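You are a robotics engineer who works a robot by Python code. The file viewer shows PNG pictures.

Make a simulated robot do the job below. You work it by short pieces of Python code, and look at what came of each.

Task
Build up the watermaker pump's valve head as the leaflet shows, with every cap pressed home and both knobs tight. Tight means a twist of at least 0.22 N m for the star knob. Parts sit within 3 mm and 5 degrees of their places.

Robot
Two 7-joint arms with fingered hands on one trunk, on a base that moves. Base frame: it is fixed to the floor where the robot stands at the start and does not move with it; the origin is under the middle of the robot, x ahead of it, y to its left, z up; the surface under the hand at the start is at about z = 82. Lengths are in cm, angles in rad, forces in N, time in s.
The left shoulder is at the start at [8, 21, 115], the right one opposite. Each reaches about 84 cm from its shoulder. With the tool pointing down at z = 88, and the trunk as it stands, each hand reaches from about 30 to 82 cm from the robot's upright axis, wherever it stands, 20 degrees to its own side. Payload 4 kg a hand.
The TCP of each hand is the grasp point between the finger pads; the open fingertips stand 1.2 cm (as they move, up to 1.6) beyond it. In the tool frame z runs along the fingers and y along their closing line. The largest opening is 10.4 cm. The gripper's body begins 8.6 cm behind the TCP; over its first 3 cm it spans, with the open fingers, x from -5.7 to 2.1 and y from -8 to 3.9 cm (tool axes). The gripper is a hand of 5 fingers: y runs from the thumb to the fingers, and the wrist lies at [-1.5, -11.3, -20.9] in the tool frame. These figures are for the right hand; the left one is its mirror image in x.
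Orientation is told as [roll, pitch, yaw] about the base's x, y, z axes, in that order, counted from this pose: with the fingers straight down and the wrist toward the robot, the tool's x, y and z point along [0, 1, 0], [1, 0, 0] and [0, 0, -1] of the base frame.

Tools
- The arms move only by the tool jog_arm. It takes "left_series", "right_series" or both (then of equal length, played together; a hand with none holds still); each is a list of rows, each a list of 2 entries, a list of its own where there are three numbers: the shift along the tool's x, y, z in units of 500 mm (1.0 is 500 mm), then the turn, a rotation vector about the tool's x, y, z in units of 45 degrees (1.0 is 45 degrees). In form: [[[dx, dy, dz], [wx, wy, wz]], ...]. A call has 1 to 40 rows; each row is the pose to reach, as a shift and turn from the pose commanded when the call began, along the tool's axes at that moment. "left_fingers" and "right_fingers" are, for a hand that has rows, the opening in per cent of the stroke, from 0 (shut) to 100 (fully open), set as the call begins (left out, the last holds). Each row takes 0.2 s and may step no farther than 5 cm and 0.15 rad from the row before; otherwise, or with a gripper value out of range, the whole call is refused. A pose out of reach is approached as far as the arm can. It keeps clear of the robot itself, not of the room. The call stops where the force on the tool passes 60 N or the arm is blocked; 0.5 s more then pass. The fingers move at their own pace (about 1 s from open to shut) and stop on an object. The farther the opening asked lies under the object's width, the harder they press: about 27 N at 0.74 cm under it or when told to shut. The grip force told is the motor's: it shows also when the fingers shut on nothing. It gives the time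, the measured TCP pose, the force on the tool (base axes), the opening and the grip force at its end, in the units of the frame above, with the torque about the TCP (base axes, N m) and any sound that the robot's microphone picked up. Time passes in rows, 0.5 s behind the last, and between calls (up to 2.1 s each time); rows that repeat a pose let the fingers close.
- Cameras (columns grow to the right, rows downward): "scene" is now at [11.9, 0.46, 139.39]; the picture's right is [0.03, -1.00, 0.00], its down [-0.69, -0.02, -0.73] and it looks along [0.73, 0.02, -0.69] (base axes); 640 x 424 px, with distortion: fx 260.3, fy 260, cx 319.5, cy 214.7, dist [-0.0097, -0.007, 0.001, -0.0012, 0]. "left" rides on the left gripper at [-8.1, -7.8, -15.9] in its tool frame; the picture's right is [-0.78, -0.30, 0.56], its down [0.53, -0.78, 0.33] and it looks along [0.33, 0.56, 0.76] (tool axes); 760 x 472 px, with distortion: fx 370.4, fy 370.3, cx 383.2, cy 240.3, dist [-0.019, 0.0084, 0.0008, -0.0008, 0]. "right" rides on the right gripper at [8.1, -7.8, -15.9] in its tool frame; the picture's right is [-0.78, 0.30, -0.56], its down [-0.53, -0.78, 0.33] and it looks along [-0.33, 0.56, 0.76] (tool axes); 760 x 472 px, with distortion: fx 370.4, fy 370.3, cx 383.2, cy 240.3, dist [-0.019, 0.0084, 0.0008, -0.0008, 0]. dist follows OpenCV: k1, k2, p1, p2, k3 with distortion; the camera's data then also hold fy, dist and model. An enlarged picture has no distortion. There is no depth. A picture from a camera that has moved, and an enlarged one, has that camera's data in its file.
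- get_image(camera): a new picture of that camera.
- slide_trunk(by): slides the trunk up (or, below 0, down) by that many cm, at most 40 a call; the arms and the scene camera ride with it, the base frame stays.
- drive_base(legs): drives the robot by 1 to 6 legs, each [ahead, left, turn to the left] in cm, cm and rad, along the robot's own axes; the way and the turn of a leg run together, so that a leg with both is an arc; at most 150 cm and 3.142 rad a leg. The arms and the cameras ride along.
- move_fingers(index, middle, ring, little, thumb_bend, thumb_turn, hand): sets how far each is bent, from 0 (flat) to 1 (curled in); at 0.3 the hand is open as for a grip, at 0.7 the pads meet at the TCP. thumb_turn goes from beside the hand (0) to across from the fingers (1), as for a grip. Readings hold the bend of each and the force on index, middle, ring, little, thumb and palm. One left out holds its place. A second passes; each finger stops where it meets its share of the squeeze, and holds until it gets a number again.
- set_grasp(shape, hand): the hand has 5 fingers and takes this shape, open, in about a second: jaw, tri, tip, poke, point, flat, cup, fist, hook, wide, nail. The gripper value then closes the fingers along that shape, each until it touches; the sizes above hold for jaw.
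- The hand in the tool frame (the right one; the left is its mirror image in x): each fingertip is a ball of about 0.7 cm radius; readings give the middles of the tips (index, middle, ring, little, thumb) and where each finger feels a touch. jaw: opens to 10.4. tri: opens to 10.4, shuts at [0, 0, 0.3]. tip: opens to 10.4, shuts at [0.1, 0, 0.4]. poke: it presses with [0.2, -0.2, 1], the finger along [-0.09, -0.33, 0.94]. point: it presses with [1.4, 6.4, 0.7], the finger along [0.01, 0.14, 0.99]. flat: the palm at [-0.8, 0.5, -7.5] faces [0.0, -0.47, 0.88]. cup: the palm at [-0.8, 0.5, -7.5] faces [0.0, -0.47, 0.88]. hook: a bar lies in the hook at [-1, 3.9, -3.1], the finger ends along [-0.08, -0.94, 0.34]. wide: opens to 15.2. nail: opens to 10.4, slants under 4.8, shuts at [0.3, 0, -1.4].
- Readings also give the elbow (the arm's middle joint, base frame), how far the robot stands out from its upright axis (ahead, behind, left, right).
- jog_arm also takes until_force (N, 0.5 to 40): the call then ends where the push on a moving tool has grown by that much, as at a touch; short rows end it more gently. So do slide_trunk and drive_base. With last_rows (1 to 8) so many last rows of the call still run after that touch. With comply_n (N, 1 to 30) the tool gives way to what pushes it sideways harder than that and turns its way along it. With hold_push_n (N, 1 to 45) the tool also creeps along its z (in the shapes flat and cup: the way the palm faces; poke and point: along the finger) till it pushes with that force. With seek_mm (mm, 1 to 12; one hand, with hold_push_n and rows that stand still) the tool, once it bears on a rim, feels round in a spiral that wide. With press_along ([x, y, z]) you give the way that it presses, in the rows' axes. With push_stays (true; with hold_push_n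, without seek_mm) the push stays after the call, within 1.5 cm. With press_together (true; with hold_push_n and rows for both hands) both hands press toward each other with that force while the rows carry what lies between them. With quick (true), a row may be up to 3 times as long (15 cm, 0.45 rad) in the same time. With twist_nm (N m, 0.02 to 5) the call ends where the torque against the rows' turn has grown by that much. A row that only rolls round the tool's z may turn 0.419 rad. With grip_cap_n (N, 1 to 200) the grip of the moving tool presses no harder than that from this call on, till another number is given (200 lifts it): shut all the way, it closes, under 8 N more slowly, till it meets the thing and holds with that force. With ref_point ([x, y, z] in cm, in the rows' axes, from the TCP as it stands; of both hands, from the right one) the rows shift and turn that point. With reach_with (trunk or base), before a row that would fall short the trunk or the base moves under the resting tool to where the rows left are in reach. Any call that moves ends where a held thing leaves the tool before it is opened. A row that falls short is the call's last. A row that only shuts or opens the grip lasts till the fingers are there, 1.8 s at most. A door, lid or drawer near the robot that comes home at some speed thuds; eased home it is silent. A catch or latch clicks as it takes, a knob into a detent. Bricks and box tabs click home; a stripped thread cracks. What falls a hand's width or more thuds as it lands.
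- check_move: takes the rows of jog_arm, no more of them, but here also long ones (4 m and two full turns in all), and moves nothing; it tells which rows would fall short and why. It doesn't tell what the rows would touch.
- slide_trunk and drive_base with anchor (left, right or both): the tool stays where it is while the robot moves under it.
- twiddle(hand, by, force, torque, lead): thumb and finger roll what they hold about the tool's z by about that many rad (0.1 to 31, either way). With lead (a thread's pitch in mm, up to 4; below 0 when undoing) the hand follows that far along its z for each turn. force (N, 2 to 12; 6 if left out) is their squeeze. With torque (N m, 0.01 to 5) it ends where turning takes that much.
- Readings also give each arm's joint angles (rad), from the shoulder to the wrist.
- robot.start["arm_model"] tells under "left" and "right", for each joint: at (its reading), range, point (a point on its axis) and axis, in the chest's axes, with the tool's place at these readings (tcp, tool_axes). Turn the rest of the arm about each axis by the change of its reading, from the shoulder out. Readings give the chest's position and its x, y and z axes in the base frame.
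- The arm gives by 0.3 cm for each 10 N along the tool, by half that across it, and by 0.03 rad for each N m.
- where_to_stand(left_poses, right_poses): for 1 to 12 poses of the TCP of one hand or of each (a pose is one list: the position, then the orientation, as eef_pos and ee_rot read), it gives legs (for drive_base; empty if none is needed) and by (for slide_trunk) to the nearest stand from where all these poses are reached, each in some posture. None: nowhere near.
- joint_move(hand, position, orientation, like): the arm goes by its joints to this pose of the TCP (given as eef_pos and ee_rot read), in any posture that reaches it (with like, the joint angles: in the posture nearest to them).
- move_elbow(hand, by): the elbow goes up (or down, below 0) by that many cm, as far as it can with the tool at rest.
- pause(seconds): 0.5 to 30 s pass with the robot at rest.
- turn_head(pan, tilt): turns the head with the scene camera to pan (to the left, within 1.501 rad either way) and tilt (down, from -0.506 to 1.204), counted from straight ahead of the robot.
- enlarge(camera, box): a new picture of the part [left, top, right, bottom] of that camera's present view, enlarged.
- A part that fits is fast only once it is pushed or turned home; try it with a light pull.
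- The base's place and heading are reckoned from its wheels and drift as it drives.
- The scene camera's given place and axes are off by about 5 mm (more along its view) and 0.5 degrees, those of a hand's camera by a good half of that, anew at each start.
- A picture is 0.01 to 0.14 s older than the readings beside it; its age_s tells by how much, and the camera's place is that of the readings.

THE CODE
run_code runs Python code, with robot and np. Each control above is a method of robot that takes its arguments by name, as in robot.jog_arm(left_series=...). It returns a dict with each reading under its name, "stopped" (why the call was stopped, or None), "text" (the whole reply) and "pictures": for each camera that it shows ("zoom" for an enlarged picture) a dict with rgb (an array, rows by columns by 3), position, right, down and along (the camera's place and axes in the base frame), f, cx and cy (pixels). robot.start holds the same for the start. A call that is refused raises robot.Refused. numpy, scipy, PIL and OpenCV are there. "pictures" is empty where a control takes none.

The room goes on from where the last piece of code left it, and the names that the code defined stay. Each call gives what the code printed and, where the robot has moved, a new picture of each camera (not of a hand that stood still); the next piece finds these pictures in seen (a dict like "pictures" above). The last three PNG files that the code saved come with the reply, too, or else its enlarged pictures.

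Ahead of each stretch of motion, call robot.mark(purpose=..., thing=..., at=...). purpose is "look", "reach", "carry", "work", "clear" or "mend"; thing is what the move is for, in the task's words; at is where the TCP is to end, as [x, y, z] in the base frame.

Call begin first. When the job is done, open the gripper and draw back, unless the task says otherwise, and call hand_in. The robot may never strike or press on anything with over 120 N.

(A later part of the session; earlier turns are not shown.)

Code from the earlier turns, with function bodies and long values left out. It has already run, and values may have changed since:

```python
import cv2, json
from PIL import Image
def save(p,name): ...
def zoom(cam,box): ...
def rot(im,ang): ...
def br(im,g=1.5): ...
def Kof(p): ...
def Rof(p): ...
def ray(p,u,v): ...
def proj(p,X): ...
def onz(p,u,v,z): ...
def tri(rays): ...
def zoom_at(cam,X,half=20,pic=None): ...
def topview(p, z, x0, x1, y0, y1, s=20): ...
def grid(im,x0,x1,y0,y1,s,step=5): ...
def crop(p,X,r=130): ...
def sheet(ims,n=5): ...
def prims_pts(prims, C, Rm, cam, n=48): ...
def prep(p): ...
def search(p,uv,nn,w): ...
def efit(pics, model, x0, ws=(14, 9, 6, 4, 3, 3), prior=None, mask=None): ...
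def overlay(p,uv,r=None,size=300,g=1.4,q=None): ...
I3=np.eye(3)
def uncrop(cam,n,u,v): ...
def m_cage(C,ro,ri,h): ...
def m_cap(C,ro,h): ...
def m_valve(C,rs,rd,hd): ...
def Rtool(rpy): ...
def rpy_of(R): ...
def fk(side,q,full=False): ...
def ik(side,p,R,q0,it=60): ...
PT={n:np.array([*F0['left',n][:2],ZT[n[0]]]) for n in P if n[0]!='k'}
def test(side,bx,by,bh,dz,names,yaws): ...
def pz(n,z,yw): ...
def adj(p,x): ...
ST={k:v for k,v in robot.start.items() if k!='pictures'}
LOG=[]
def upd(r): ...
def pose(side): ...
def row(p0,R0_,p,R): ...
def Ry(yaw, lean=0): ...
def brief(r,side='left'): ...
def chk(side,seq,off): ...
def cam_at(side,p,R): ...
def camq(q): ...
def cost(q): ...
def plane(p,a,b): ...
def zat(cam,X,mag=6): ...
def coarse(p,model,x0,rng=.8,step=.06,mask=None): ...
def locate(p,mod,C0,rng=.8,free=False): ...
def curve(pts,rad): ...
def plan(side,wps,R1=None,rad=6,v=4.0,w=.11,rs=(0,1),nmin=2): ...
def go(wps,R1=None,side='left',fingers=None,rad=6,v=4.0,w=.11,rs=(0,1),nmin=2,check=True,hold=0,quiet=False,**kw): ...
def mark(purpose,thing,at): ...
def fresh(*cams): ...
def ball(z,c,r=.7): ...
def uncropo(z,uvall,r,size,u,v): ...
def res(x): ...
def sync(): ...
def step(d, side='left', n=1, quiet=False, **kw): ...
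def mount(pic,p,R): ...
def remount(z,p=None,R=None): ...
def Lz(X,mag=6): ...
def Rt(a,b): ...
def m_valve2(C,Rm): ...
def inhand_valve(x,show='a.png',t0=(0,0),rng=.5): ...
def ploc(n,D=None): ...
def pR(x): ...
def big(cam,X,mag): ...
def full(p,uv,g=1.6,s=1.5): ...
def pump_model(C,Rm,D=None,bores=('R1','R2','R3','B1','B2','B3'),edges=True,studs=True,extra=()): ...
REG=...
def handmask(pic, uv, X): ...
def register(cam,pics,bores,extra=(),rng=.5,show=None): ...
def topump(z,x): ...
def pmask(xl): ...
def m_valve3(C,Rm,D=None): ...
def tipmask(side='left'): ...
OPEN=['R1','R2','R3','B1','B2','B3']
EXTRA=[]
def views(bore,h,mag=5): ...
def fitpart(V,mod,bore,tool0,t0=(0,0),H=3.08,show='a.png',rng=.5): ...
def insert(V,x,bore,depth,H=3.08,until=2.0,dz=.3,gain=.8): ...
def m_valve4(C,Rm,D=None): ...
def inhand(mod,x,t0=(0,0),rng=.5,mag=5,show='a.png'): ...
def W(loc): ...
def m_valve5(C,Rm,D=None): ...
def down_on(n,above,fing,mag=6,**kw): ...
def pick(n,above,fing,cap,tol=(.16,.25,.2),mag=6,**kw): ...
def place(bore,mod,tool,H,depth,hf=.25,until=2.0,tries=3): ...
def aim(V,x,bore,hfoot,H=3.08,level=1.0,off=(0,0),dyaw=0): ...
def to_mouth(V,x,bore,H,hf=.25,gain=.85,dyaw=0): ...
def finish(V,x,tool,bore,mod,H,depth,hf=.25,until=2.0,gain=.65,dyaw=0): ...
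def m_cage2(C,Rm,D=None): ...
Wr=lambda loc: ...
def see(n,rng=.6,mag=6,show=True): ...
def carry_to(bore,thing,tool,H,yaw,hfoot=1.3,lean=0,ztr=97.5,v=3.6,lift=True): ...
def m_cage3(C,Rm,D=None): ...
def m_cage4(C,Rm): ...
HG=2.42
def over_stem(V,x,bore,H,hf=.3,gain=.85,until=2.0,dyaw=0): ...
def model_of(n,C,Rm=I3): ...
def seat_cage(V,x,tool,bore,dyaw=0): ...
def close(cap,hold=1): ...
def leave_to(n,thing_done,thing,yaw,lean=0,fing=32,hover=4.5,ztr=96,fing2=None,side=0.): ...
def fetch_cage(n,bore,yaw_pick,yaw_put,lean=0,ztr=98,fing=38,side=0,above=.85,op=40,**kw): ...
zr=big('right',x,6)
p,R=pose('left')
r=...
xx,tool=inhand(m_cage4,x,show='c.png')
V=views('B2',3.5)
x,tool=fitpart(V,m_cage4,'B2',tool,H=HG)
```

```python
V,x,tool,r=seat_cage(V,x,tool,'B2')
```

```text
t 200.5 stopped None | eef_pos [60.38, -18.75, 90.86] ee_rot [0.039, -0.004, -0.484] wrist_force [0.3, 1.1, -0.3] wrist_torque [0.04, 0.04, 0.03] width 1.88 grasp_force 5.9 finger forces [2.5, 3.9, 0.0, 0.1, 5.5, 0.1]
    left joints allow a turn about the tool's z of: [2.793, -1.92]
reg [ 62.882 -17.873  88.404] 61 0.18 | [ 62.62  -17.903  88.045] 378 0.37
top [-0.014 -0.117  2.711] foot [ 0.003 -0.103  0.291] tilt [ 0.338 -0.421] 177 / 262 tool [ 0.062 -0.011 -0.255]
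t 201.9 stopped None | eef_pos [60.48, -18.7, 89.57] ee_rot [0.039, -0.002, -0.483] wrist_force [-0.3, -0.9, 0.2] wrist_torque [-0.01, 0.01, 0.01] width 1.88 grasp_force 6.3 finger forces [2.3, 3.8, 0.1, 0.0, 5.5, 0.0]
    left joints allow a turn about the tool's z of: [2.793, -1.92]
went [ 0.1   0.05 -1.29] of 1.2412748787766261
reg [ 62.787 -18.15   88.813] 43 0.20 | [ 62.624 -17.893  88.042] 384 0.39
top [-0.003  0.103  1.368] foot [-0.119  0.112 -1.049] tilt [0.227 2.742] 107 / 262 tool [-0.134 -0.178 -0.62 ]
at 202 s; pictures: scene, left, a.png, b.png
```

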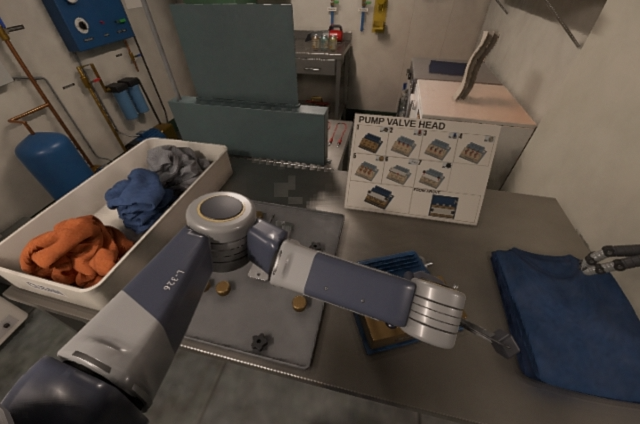

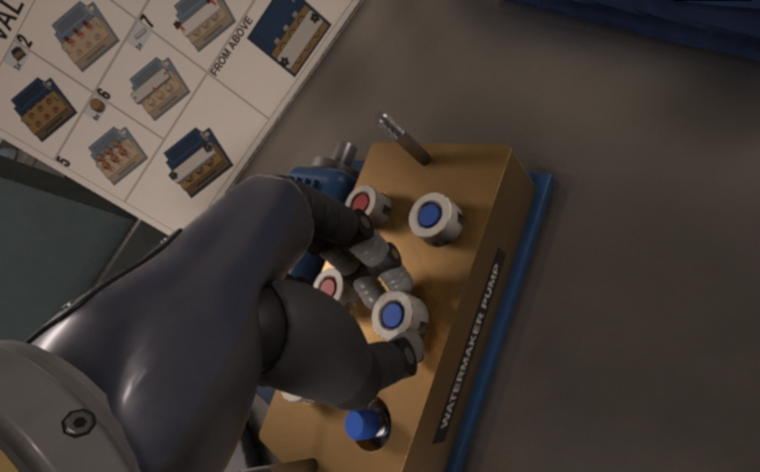

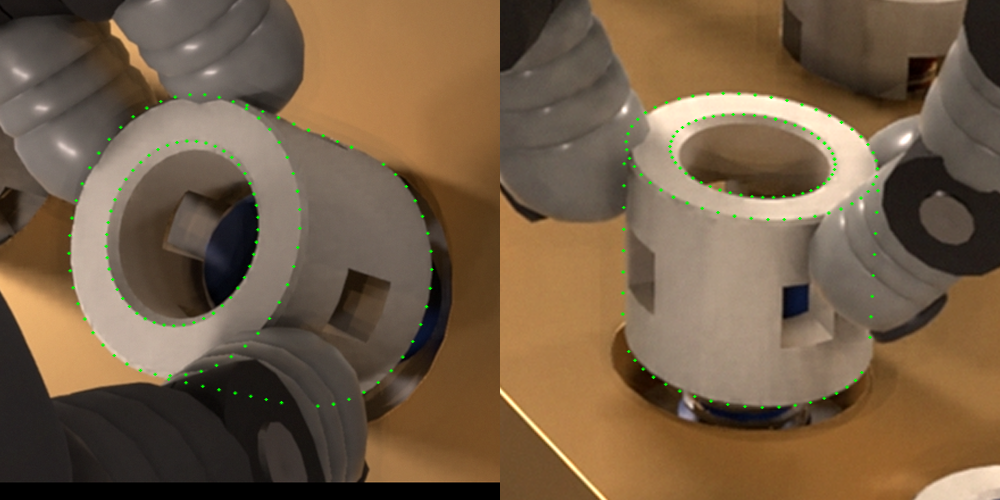

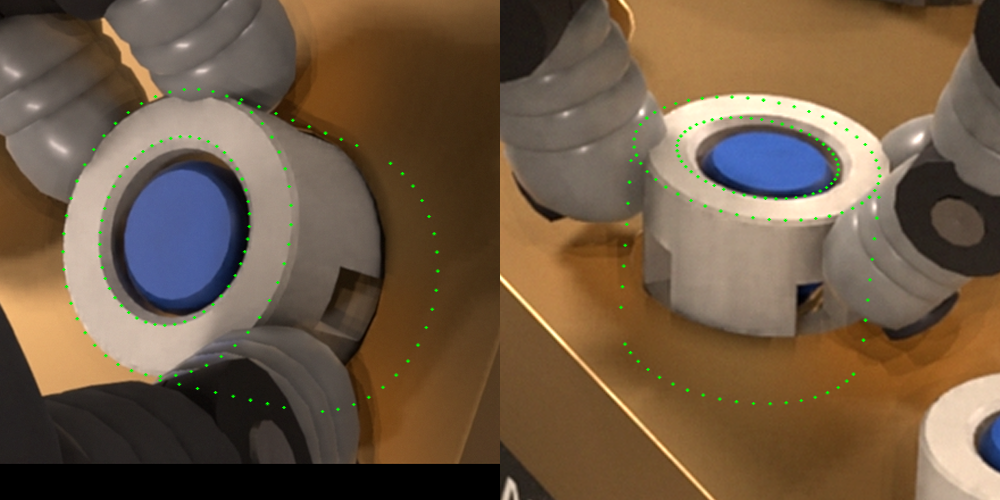

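```python
OPEN.remove('B2')
CAGED=['R1','R2','R3','B2','B3']; CAPPED=[]; HCAGE=1.43
def set_extra(skip=()):
    EXTRA.clear()
    for b in CAGED:
        if b not in CAPPED and b not in skip: EXTRA.append(([('c',0,1.25,'all'),('c',0,.825,'all')],ploc(b)+[0,0,HCAGE]))
def views(bore,h,mag=5):
    fresh('left','right'); p,R=pose('left')
    c=W(ploc(bore)+[0,0,h]); cen=W([-1.5,.5*ploc(bore)[1]-1.5,0])
    l,lv=Lz(cen,1.6),Lz(c,mag)
    r,rv=big('right',Wr([0,0,1]),2.6),big('right',Wr(ploc(bore)+[0,0,h]),6)
    xl,il=register('left',[l,lv],OPEN,EXTRA); xr_,ir=register('right',[r,rv],OPEN,EXTRA,rng=.4)
    print('reg',xl[:3],il['inl'],'%.2f'%il['med'],'|',xr_[:3],ir['inl'],'%.2f'%ir['med'])
    V=dict(xl=xl,xr=xr_,l=topump(l,xl),lv=topump(lv,xl),r=topump(r,xr_),rv=topump(rv,xr_),il=il,ir=ir); REG['right']=xr_
    return V
leave_to('g4','cage','cage',-22,lean=5,fing=33,fing2=42,ztr=98,hover=5)
fresh('right'); zr=big('right',Wr([0,0,1]),3.2); xr_,ir=register('right',[zr],OPEN,rng=.4); zp=topump(zr,xr_); uvs=[]
for b in CAGED:
    y,inf=efit([zp],lambda y:[([('c',0,1.25,'all'),('c',0,.825,'all')],ploc(b)+[y[0],y[1],y[2]],I3)],[0,0,1.43],ws=(5,4,3,2),prior=lambda y:y[:2]/.01)
    print(b,y,inf['inl'],inf['n']); uvs.append(inf['uv'][0])
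Image.fromarray(full(zp,np.vstack(uvs),s=1.3,g=1.3)).save('b.png')
x,tool=pick('g4',.82,39,6,tol=(.2,.3,.22),until_force=2.5)
xx,tool=inhand(m_cage4,x,show='c.png')
```

```text
t 208.5 stopped None | eef_pos [70.78, 41.95, 89.79] ee_rot [0.077, -0.001, -0.388] wrist_force [0.1, 0.0, 0.2] wrist_torque [-0.02, 0.0, 0.0] width 4.2 grasp_force 0.0 finger forces [0.0, 0.1, 0.1, 0.0, 0.0, 0.0]
    left joints allow a turn about the tool's z of: [2.618, -3.142]
R1 [-0.024  0.001  1.368] 78 96
R2 [ 0.005 -0.004  1.418] 81 96
R3 [ 0.034 -0.001  1.432] 71 96
B2 [ 0.    -0.125  1.432] 79 96
B3 [ 0.024 -0.002  1.37 ] 77 96
g4 at [70.866 41.797 85.215] d [-0.025 -0.06   0.235] free z 85.26 76 / 131 tool [-0.461  0.133  4.553]
g4 at [70.783 41.746 85.071] d [-0.108 -0.111  0.091] free z 85.09 76 / 131 tool [ 0.187 -0.072 -0.337]
left over [0.094 0.027 0.13 ]
t 212.8 stopped None | eef_pos [70.77, 41.61, 84.75] ee_rot [0.079, -0.001, -0.386] wrist_force [0.3, 0.8, -1.5] wrist_torque [0.01, 0.01, 0.0] width 1.67 grasp_force 4.6 finger forces [1.8, 3.1, 0.0, 0.0, 4.6, 0.1]
    left joints allow a turn about the tool's z of: [2.618, -3.142]
[[-0.85, 1.4, 0.41], [0.78, 1.57, 0.44], [-0.02, -1.8, 0.25]] [[-0.46, 1.04, 0.38], [0.51, 1.24, 0.41], None, None, [0.04, -1.34, 0.37]]
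top [70.771 41.803 84.934] tilt [-0.459  0.252] 82 131 tool [ 0.193 -0.072 -0.169]
at 213 s; pictures: scene, left, b.png, a.png, c.png
```

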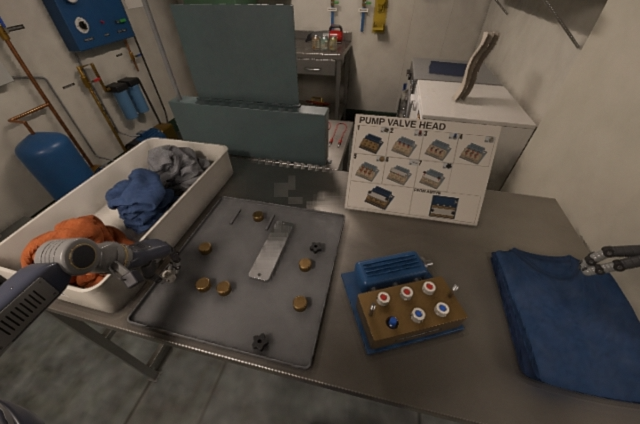

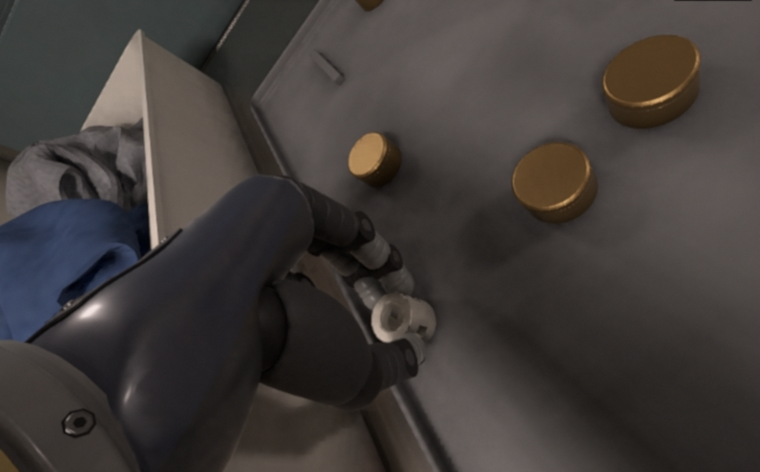

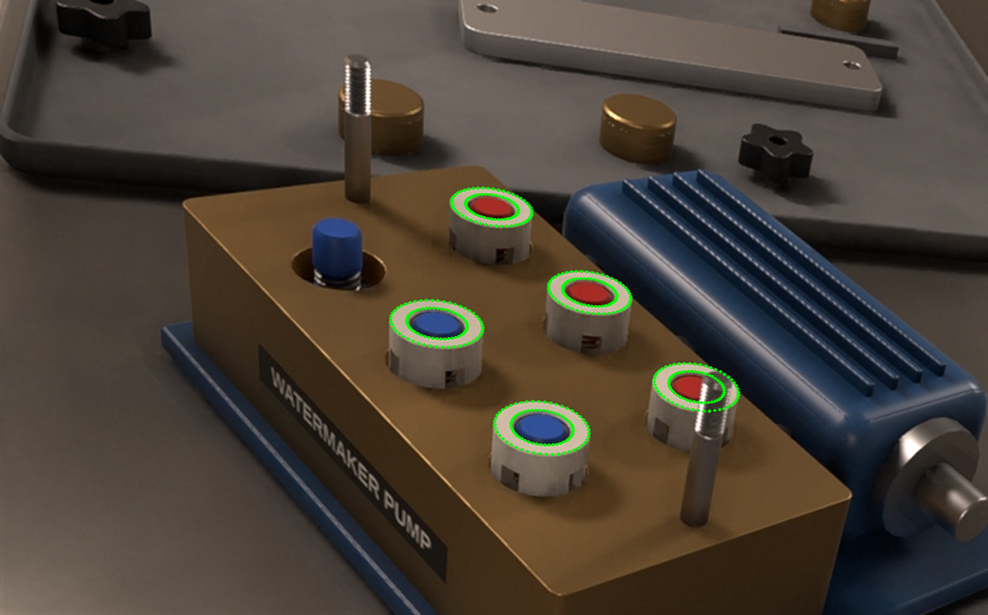

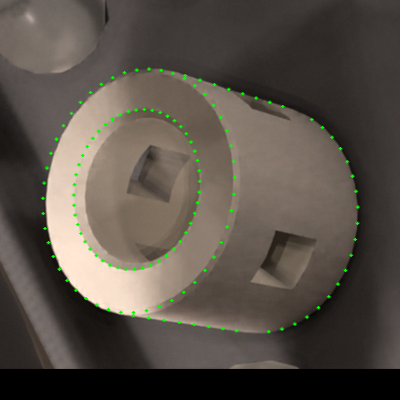

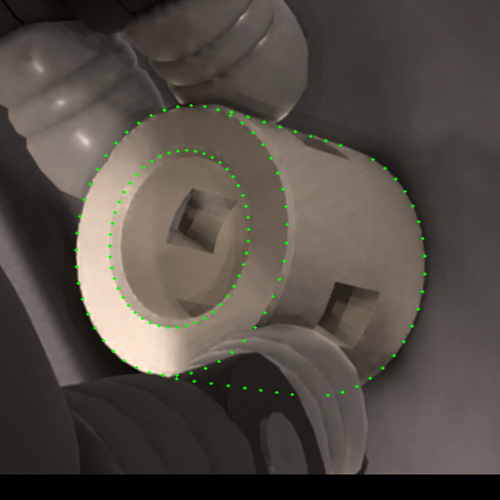

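```python
HCAGE=1.41; set_extra()
carry_to('B1','cage',tool,HG,-38,hfoot=2.3,lean=5,ztr=98.5)
V=views('B1',3.5); x,tool=fitpart(V,m_cage4,'B1',tool,H=HG); Image.fromarray(full(V['l'],V['il']['uv'][0],s=1.2)).save('b.png')
```

```text
t 217.5 stopped None | eef_pos [59.04, -13.6, 92.65] ee_rot [0.09, 0.006, -0.658] wrist_force [-0.3, 0.4, 0.5] wrist_torque [0.01, -0.01, 0.0] width 1.58 grasp_force 4.1 finger forces [1.9, 2.7, 0.0, 0.0, 4.2, 0.0]
    left joints allow a turn about the tool's z of: [3.491, -2.269]
reg [ 62.656 -17.91   88.459] 394 0.56 | [ 62.788 -17.877  87.965] 795 0.60
top [ 0.283 -0.219  4.532] foot [ 0.262 -0.196  2.112] tilt [0.53  0.497] 148 / 262 tool [ 0.145 -0.167 -0.395]
at 218 s; pictures: scene, left, a.png, b.png
```

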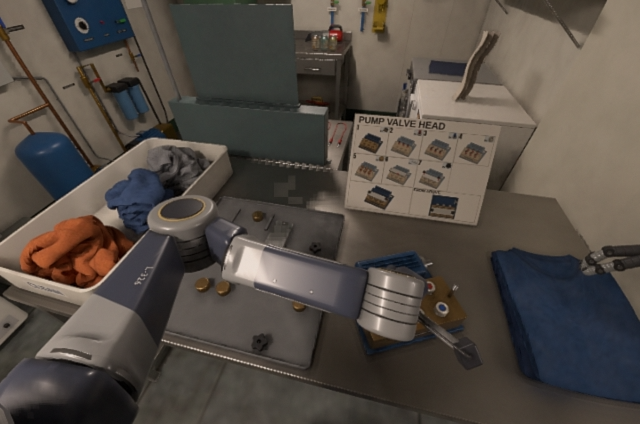

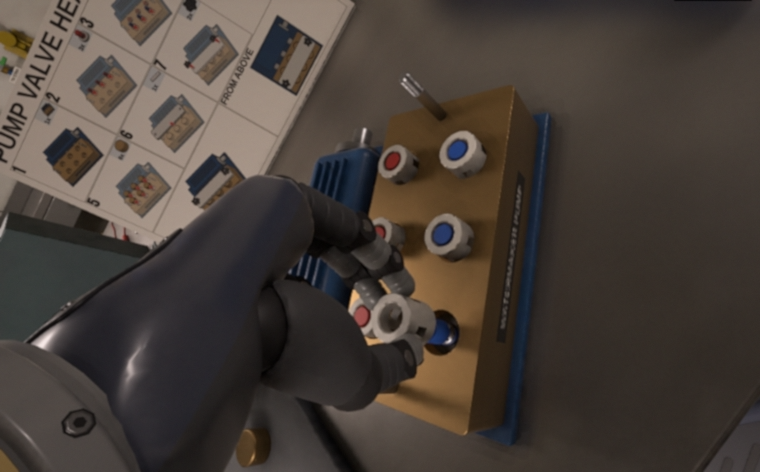

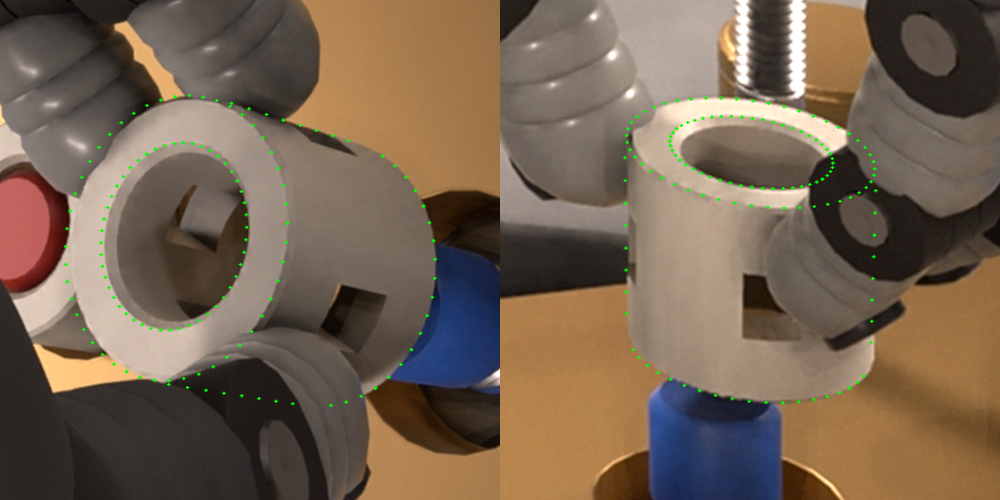

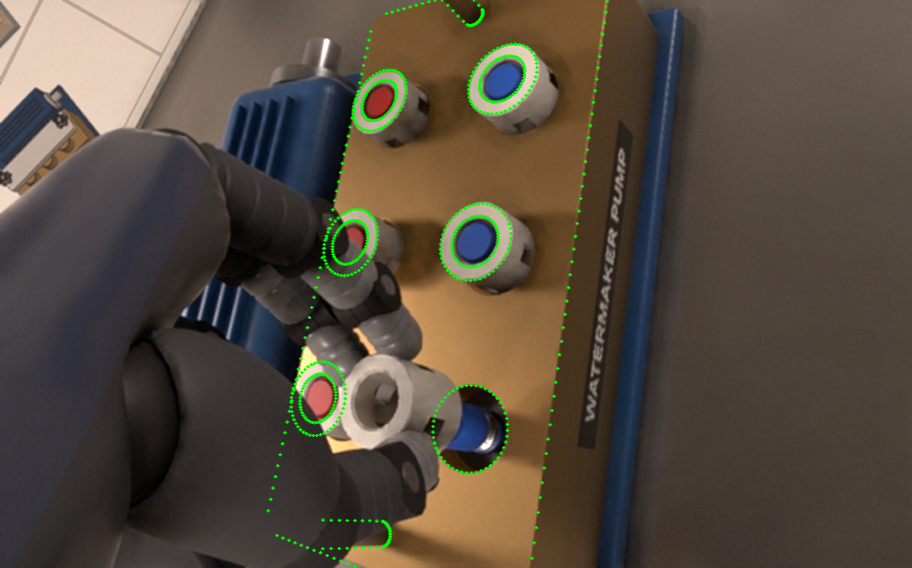

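```python
V,x,tool,r=seat_cage(V,x,tool,'B1')
```

```text
t 219.3 stopped None | eef_pos [58.89, -13.37, 90.81] ee_rot [0.09, -0.007, -0.658] wrist_force [-0.4, 0.2, -0.9] wrist_torque [-0.02, -0.01, -0.02] width 1.7 grasp_force 4.6 finger forces [2.5, 2.9, 0.0, 0.0, 4.5, 0.0]
    left joints allow a turn about the tool's z of: [3.665, -2.094]
reg [ 62.833 -17.865  88.403] 332 0.53 | [ 62.829 -17.798  87.913] 808 0.64
top [0.02  0.027 2.771] foot [-0.017  0.017  0.352] tilt [-0.23   0.876] 144 / 262 tool [ 0.14  -0.167 -0.419]
t 220.7 stopped None | eef_pos [58.93, -13.39, 89.81] ee_rot [0.09, -0.007, -0.658] wrist_force [-0.7, 0.2, 0.3] wrist_torque [0.0, 0.02, 0.0] width 1.71 grasp_force 3.7 finger forces [2.5, 2.9, 0.2, 0.0, 4.6, 0.0]
    left joints allow a turn about the tool's z of: [3.665, -2.094]
went [ 0.04 -0.02 -1.  ] of 1.1523116516375365
reg [ 62.817 -17.895  88.507] 318 0.50 | [ 62.85  -17.746  87.881] 817 0.64
top [0.123 0.004 1.587] foot [ 0.011 -0.078 -0.829] tilt [-1.957  2.638] 113 / 262 tool [ 0.165 -0.137 -0.338]
at 221 s; pictures: scene, left, a.png, b.png
```

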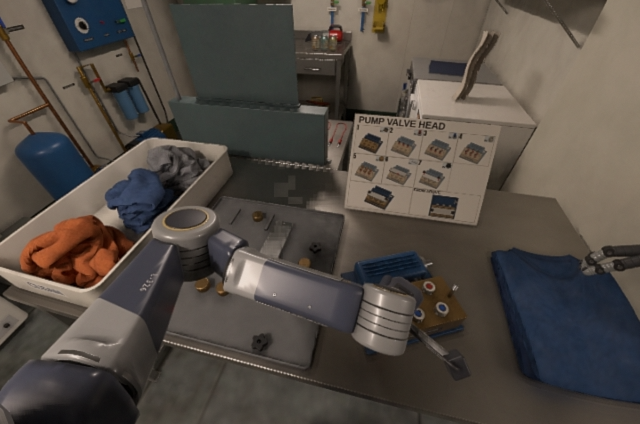

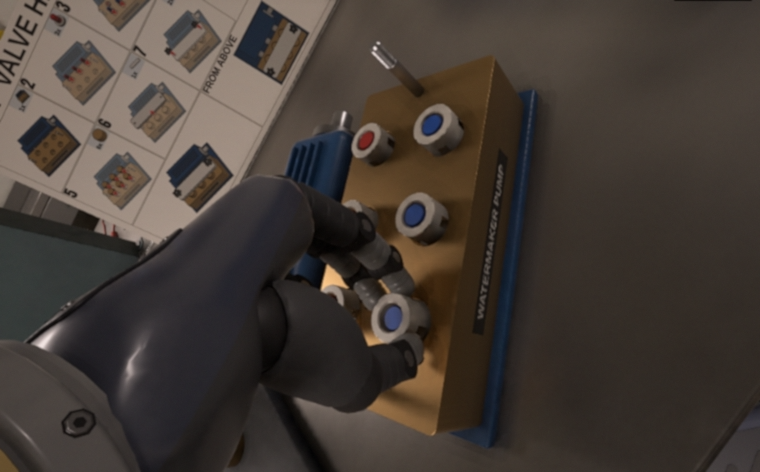

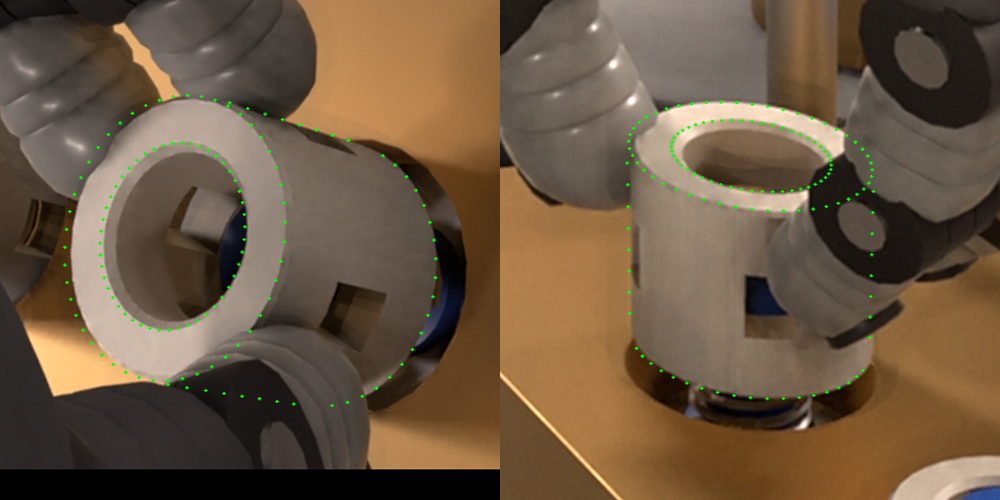

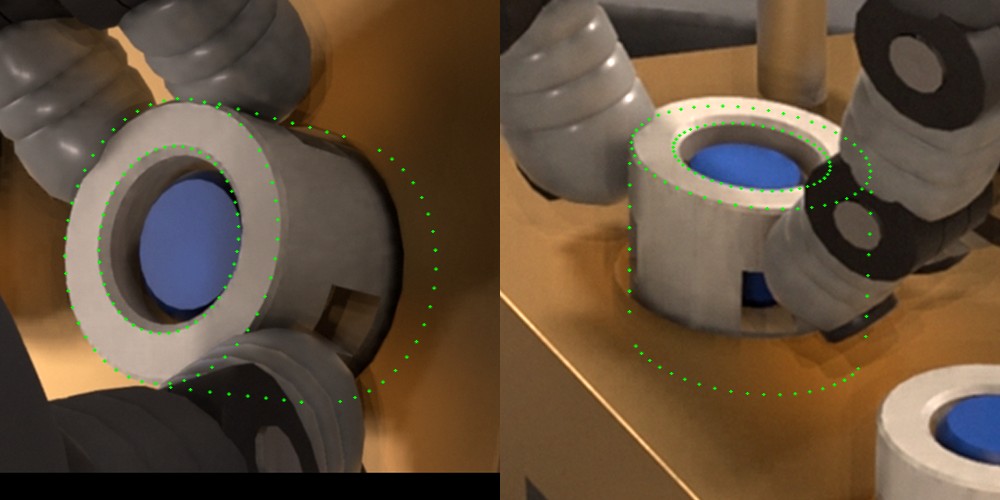

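```python
OPEN.remove('B1'); CAGED.append('B1'); set_extra()
leave_to('c1','cage','cap',-15,fing=33,fing2=52,ztr=98,hover=4.5)
fresh('left','right'); z=Lz(PT['c1']-[0,0,1],6); zr=big('right',PT['c1']-[0,0,1],6)
Image.fromarray(np.hstack([cv2.resize(br(crop(z,PT['c1']-[0,0,1],230),1.8),(600,600)),cv2.resize(br(crop(zr,PT['c1']-[0,0,1],110),1.6),(600,600),interpolation=cv2.INTER_CUBIC)])).save('b.png')
x,inf,z=see('c1')
zr=big('right',Wr([0,0,1]),3.2); Image.fromarray(br(zr['rgb'],1.3)).save('c.png')
```

```text
t 225.4 stopped None | eef_pos [64.78, 6.89, 88.9] ee_rot [0.007, -0.005, -0.264] wrist_force [-0.8, -0.1, -0.4] wrist_torque [0.01, 0.01, 0.01] width 5.38 grasp_force 0.0 finger forces [0.0, 0.0, 0.0, 0.0, 0.0, 0.0]
    left joints allow a turn about the tool's z of: [3.84, -1.745]
c1 at [64.709  6.873 84.43 ] d [-0.13   0.013 -0.05 ] free z 84.35 40 / 64 tool [-0.066 -0.087  4.47 ]
at 225 s; pictures: scene, left, b.png, a.png, c.png
```

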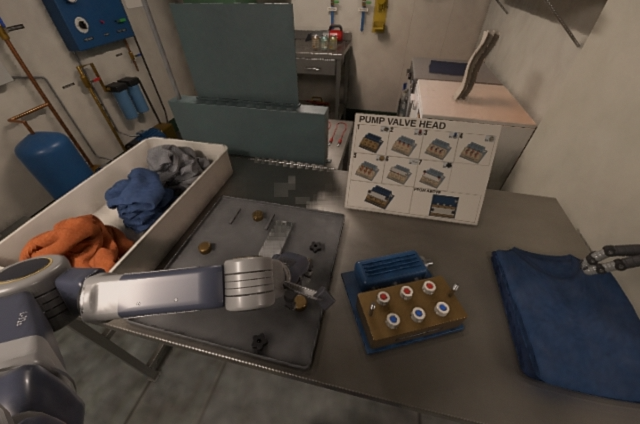

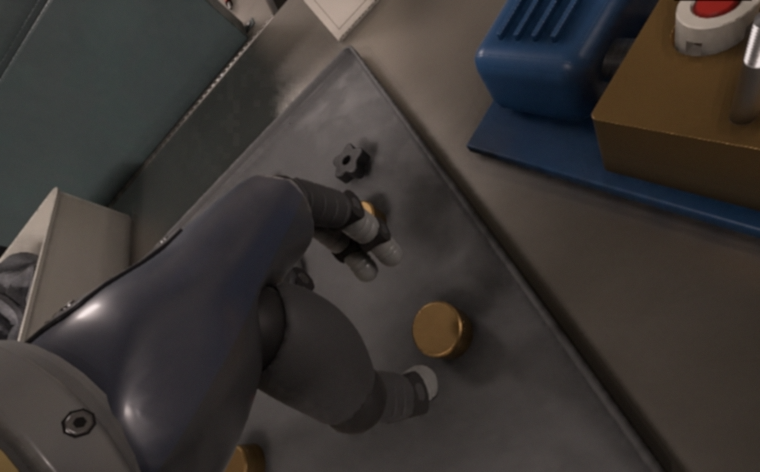

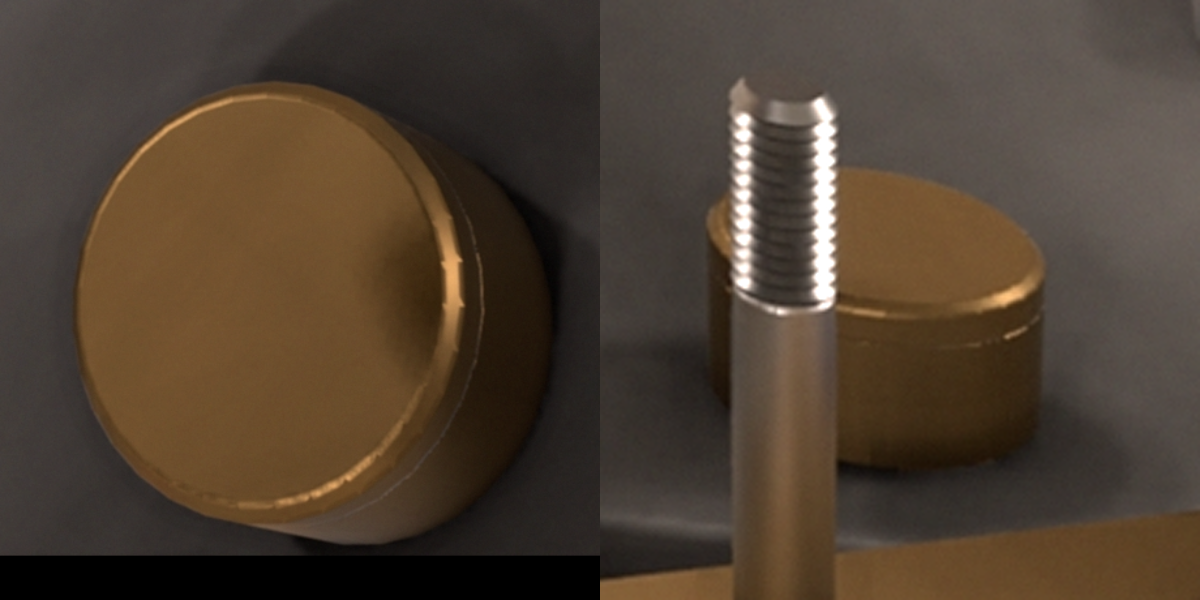

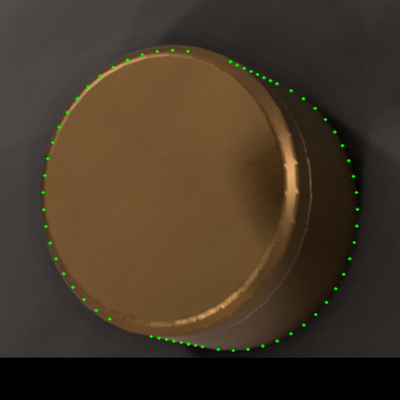

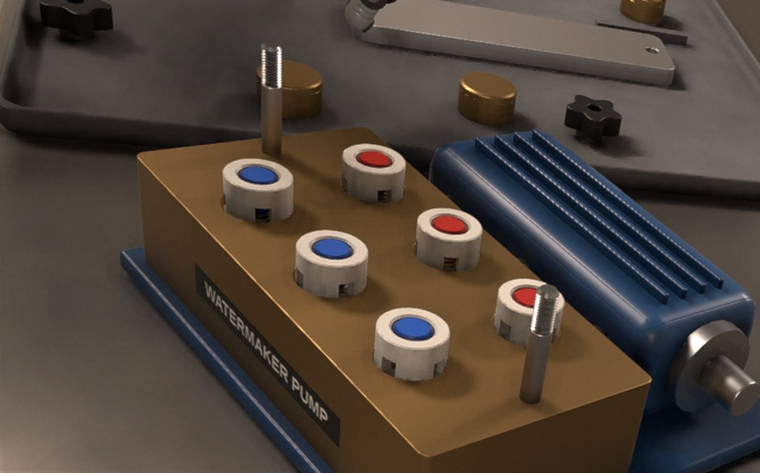

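```python
CD=dict(ro=1.675,rf=1.63,zf=.085,h=1.87)
def m_cap2(C,Rm,D=None):
    D=D or CD
    return [([('c',-D['zf'],D['rf'],'far'),('s',-D['h']+.15,-.3,D['ro']),('s',-D['h']+.25,-.4,D['ro']),('c',-D['h'],D['ro']-.02,(-1.35,1.35))],C,Rm)]
def model_of(n,C,Rm=I3):
    if n[0]=='g': return m_cage4(C,Rm)
    if n[0]=='c': return m_cap2(C,Rm)
    return m_valve4(C,Rm)
HC=1.87; TC=np.array([0.03,-.05,.35])
x,tool=pick('c1',.8,49,7,tol=(.2,.3,.22),mag=5)
xx,tool2=inhand(m_cap2,x,show='c.png',mag=4.5); print(tool)
assert ST['left_grasp_force']>3 and ST['left_wrist_force'][2]<3
carry_to('B3','cap',tool,HC,-3,hfoot=2.2,ztr=97.5)
V=views('B3',3.2,mag=4.2)
Image.fromarray(np.hstack([br(V['lv']['rgb'],1.6),br(V['rv']['rgb'],1.6)])).save('a.png')
```

```text
c1 at [64.694  6.854 84.468] d [-0.145 -0.007 -0.012] free z 84.45 53 / 76 tool [-0.089 -0.096  4.431]
c1 at [64.796  6.783 84.526] d [-0.043 -0.077  0.046] free z 84.59 64 / 76 tool [ 0.084 -0.056 -0.385]
left over [ 0.048 -0.01   0.065]
t 228.2 stopped None | eef_pos [64.84, 6.71, 84.15] ee_rot [0.007, -0.005, -0.264] wrist_force [-0.2, -0.8, -1.2] wrist_torque [0.01, -0.02, -0.03] width 2.86 grasp_force 4.7 finger forces [1.8, 2.3, 0.0, 0.0, 4.1, 0.0]
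    left joints allow a turn about the tool's z of: [0.698, -1.92]
[[-0.88, 2.01, 0.43], [0.87, 2.04, 0.39], [0.05, -2.22, 0.35]] [[-0.59, 1.54, 0.17], [0.74, 1.63, 0.15], None, None, [0.17, -1.66, 0.34]]
top [64.772  6.781 84.486] tilt [ 1.519 -5.454] 53 76 tool [ 0.053 -0.083 -0.336]
[ 0.084 -0.056 -0.385]
t 231.9 stopped None | eef_pos [62.06, -24.24, 91.81] ee_rot [0.002, 0.005, -0.051] wrist_force [-0.4, 0.8, -0.7] wrist_torque [-0.02, 0.01, -0.01] width 2.9 grasp_force 8.0 finger forces [2.0, 3.8, 0.2, 0.0, 5.3, 0.1]
    left joints allow a turn about the tool's z of: [2.618, -1.047]
reg [ 62.895 -17.959  88.315] 198 0.21 | [ 62.765 -17.981  88.057] 927 0.54
at 232 s; pictures: scene, left, c.png, a.png
```

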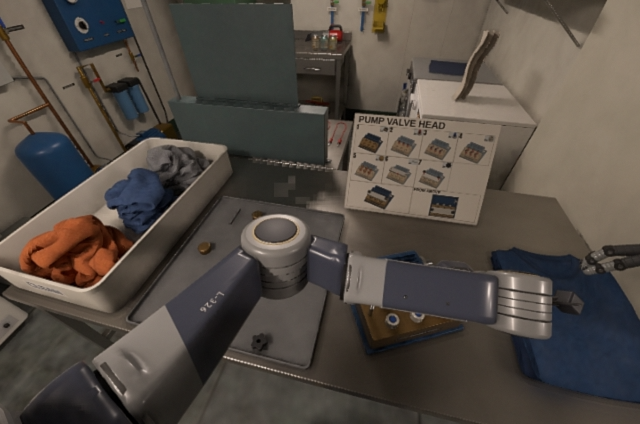

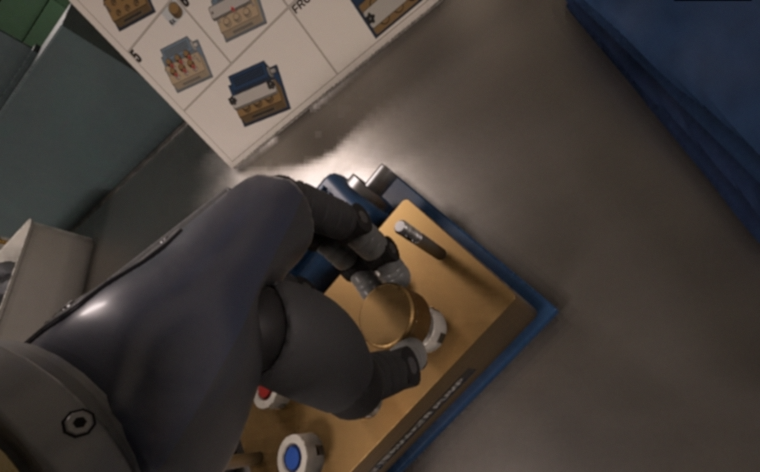

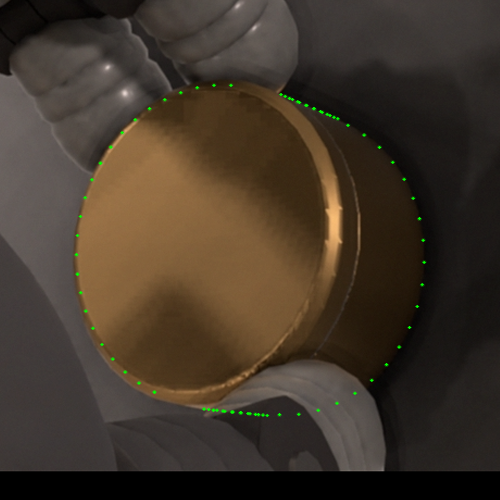

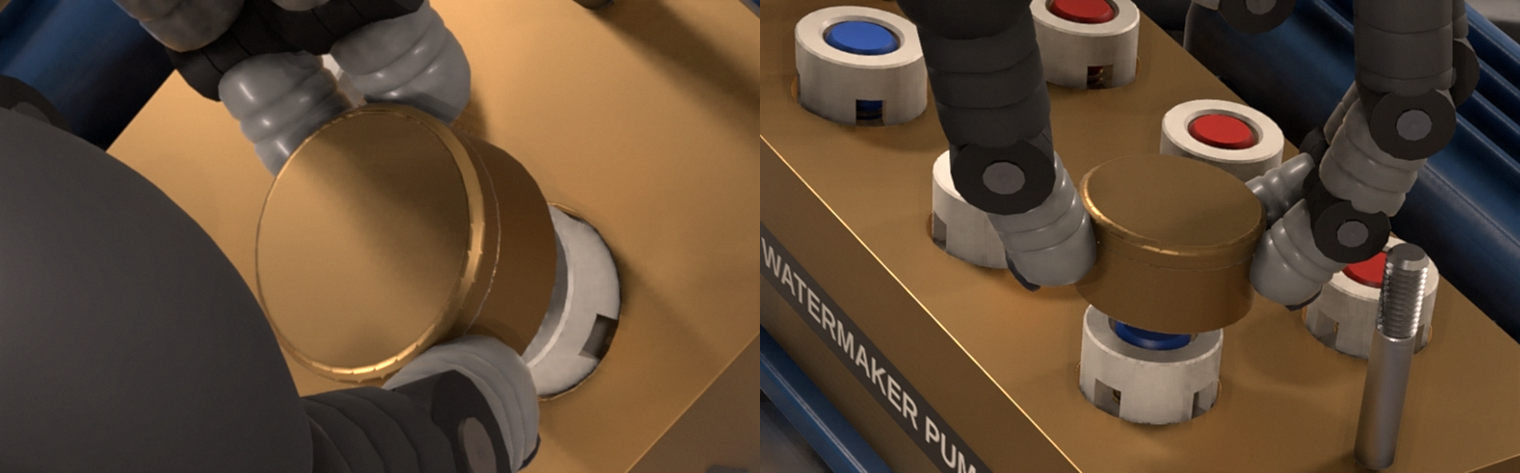

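```python
CD=dict(ro=1.675,rf=1.63,zf=.085,h=1.87,rt=1.52,zc=.16,zs=.47)
def m_cap3(C,Rm,D=None):
    D=D or CD
    return [([('c',-D['zf'],D['rf'],'far'),('c',0,D['rt'],(-1.5,1.5)),('c',-D['zs'],D['ro'],(-1.2,1.2)),('s',-D['h']+.15,-.3,D['ro']),('s',-D['h']+.25,-.4,D['ro']),('c',-D['h'],D['ro']-.01,(-1.4,1.4)),('c',-D['h'],D['ro']-.01,(-1.35,1.35))],C,Rm)]
x,tool=fitpart(V,m_cap3,'B3',tool,H=HC,show=None)
ks=['ro','rf','h','rt','zs']; d0=np.array([CD[k] for k in ks])
x2,inf=efit([V['lv'],V['rv']],lambda x:m_cap3(x[:3],Rt(*x[3:5]),dict(CD,**dict(zip(ks,x[5:])))),[*x,*d0],ws=(6,5,4,3,3,2.5,2.5),mask=pmask(V['xl']),prior=lambda x:(x[5:]-d0)/.02)
print(x2[:3]-ploc('B3'),np.degrees(x2[3:5]),x2[5:],'foot',x2[:3]+Rt(*x2[3:5])@[0,0,-x2[7]]-ploc('B3'),inf['inl'],inf['n'])
cg=np.vstack([prims_pts([('c',0,1.25,'all')],ploc('B3')+[0,0,HCAGE],I3,V['lv']['position'])[0]])
Image.fromarray(np.hstack([overlay(V['lv'],np.vstack([inf['uv'][0],proj(V['lv'],cg)]),size=700,g=1.8),overlay(V['rv'],np.vstack([inf['uv'][1],proj(V['rv'],cg)]),size=700,g=1.8)])).save('c.png')
```

```text
top [ 0.174 -0.029  4.2  ] foot [ 0.135 -0.001  2.33 ] tilt [0.831 1.178] 149 / 274 tool [ 0.197  0.001 -0.694]
[ 0.178 -0.016  4.184] [0.369 1.266] [1.673 1.647 1.868 1.54  0.471] foot [ 0.137 -0.004  2.316] 153 274
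at 232 s; pictures: c.png
```

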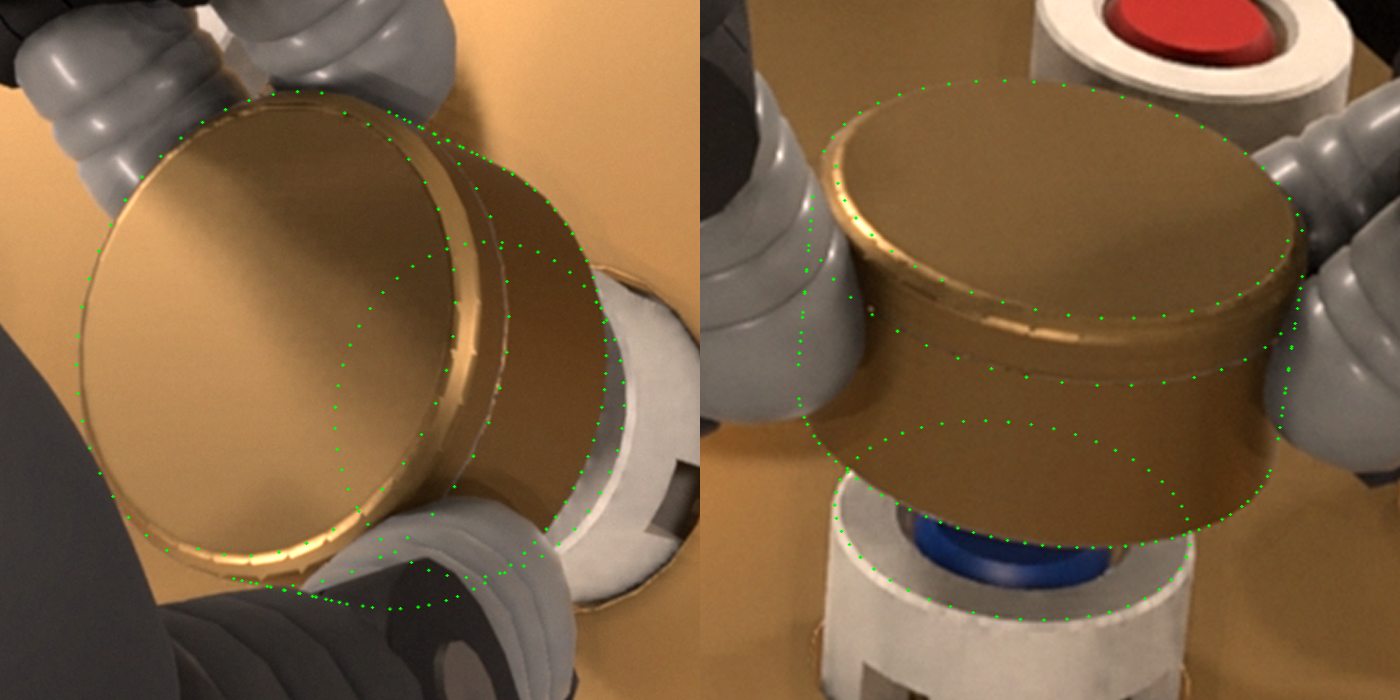

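```python
CD.update(rf=1.645,rt=1.535); x=x2[:5]
set_extra(skip=('B3',))
to_mouth(V,x,'B3',HC,hf=1.66)
V=views('B3',2.6,mag=4.2); x,tool=fitpart(V,m_cap3,'B3',tool,H=HC)
r=insert(V,x,'B3',-.45,H=HC,gain=.6,until=2.5,dz=.25)
V=views('B3',1.8,mag=4.2); x,tool=fitpart(V,m_cap3,'B3',tool,H=HC,show='b.png')
```

```text
reg [ 62.93  -17.899  88.444] 200 0.26 | [ 62.749 -18.026  88.097] 715 0.50
top [0.1   0.143 3.465] foot [0.126 0.135 1.595] tilt [-0.253 -0.784] 158 / 274 tool [ 0.258  0.003 -0.61 ]
t 234.3 stopped None | eef_pos [61.9, -24.21, 90.05] ee_rot [0.001, -0.017, -0.051] wrist_force [-0.7, 0.2, -0.9] wrist_torque [0.0, 0.0, -0.04] width 2.73 grasp_force 7.2 finger forces [1.7, 4.0, 0.1, 0.0, 5.2, 0.0]
    left joints allow a turn about the tool's z of: [2.618, -1.047]
went [-0.09 -0.11 -1.23] of 1.1450271922988733
reg [ 62.851 -17.928  88.337] 162 0.36 | [ 62.728 -18.068  88.127] 614 0.46
top [0.066 0.081 2.32 ] foot [0.102 0.064 0.45 ] tilt [-0.52  -1.106] 144 / 274 tool [ 0.271  0.013 -0.592]
at 234 s; pictures: scene, left, a.png, b.png
```

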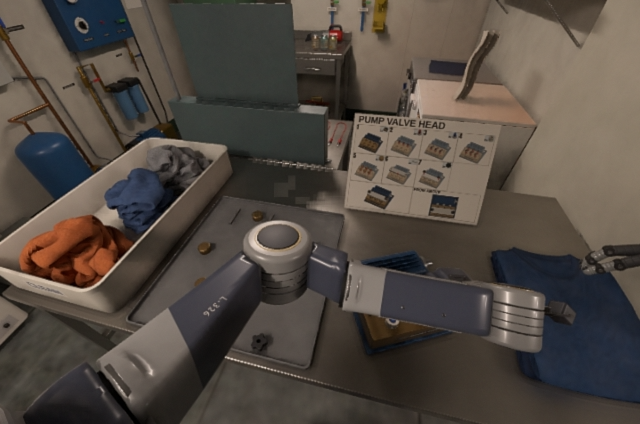

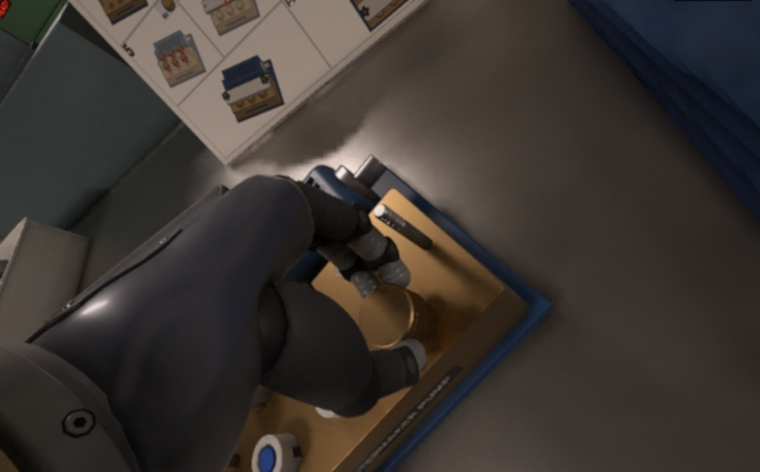

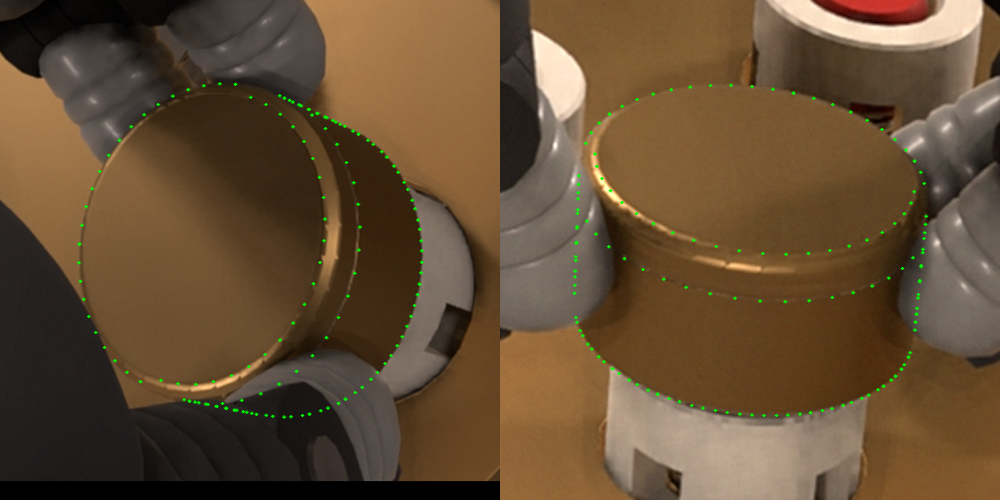

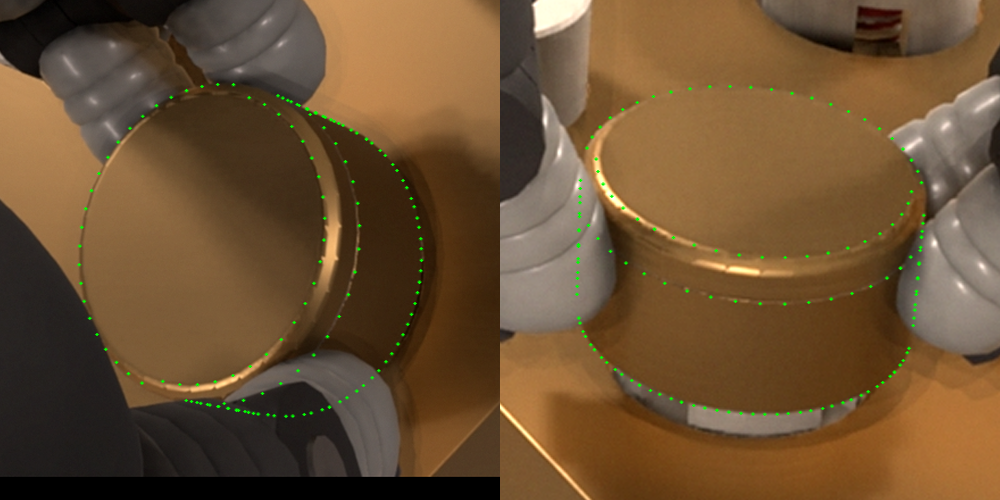

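```python
r=insert(V,x,'B3',.15,H=HC,gain=.6,until=3.5,dz=.12)
V=views('B3',1.5,mag=4.2); x,tool=fitpart(V,m_cap3,'B3',tool,H=HC,show='b.png'); print(r.get('left_touch'))
```

```text
t 235.8 stopped None | eef_pos [61.73, -24.32, 89.64] ee_rot [0.001, -0.017, -0.051] wrist_force [-0.2, 0.4, 1.2] wrist_torque [0.01, 0.0, 0.0] width 2.78 grasp_force 6.2 finger forces [1.9, 4.0, 0.0, 0.1, 5.6, 0.0]
    left joints allow a turn about the tool's z of: [2.618, -1.047]
went [-0.17 -0.11 -0.41] of 0.6004159938423396
reg [ 62.728 -17.961  88.409] 154 0.39 | [ 62.749 -17.994  88.088] 570 0.50
top [-0.003 -0.004  1.881] foot [0.026 0.005 0.012] tilt [ 0.28  -0.877] 155 / 274 tool [ 0.246  0.024 -0.622]
[[-0.68, 1.39, 0.29], [0.81, 1.56, 0.25], None, None, [0.13, -1.52, 0.25]]
at 236 s; pictures: scene, left, b.png
```

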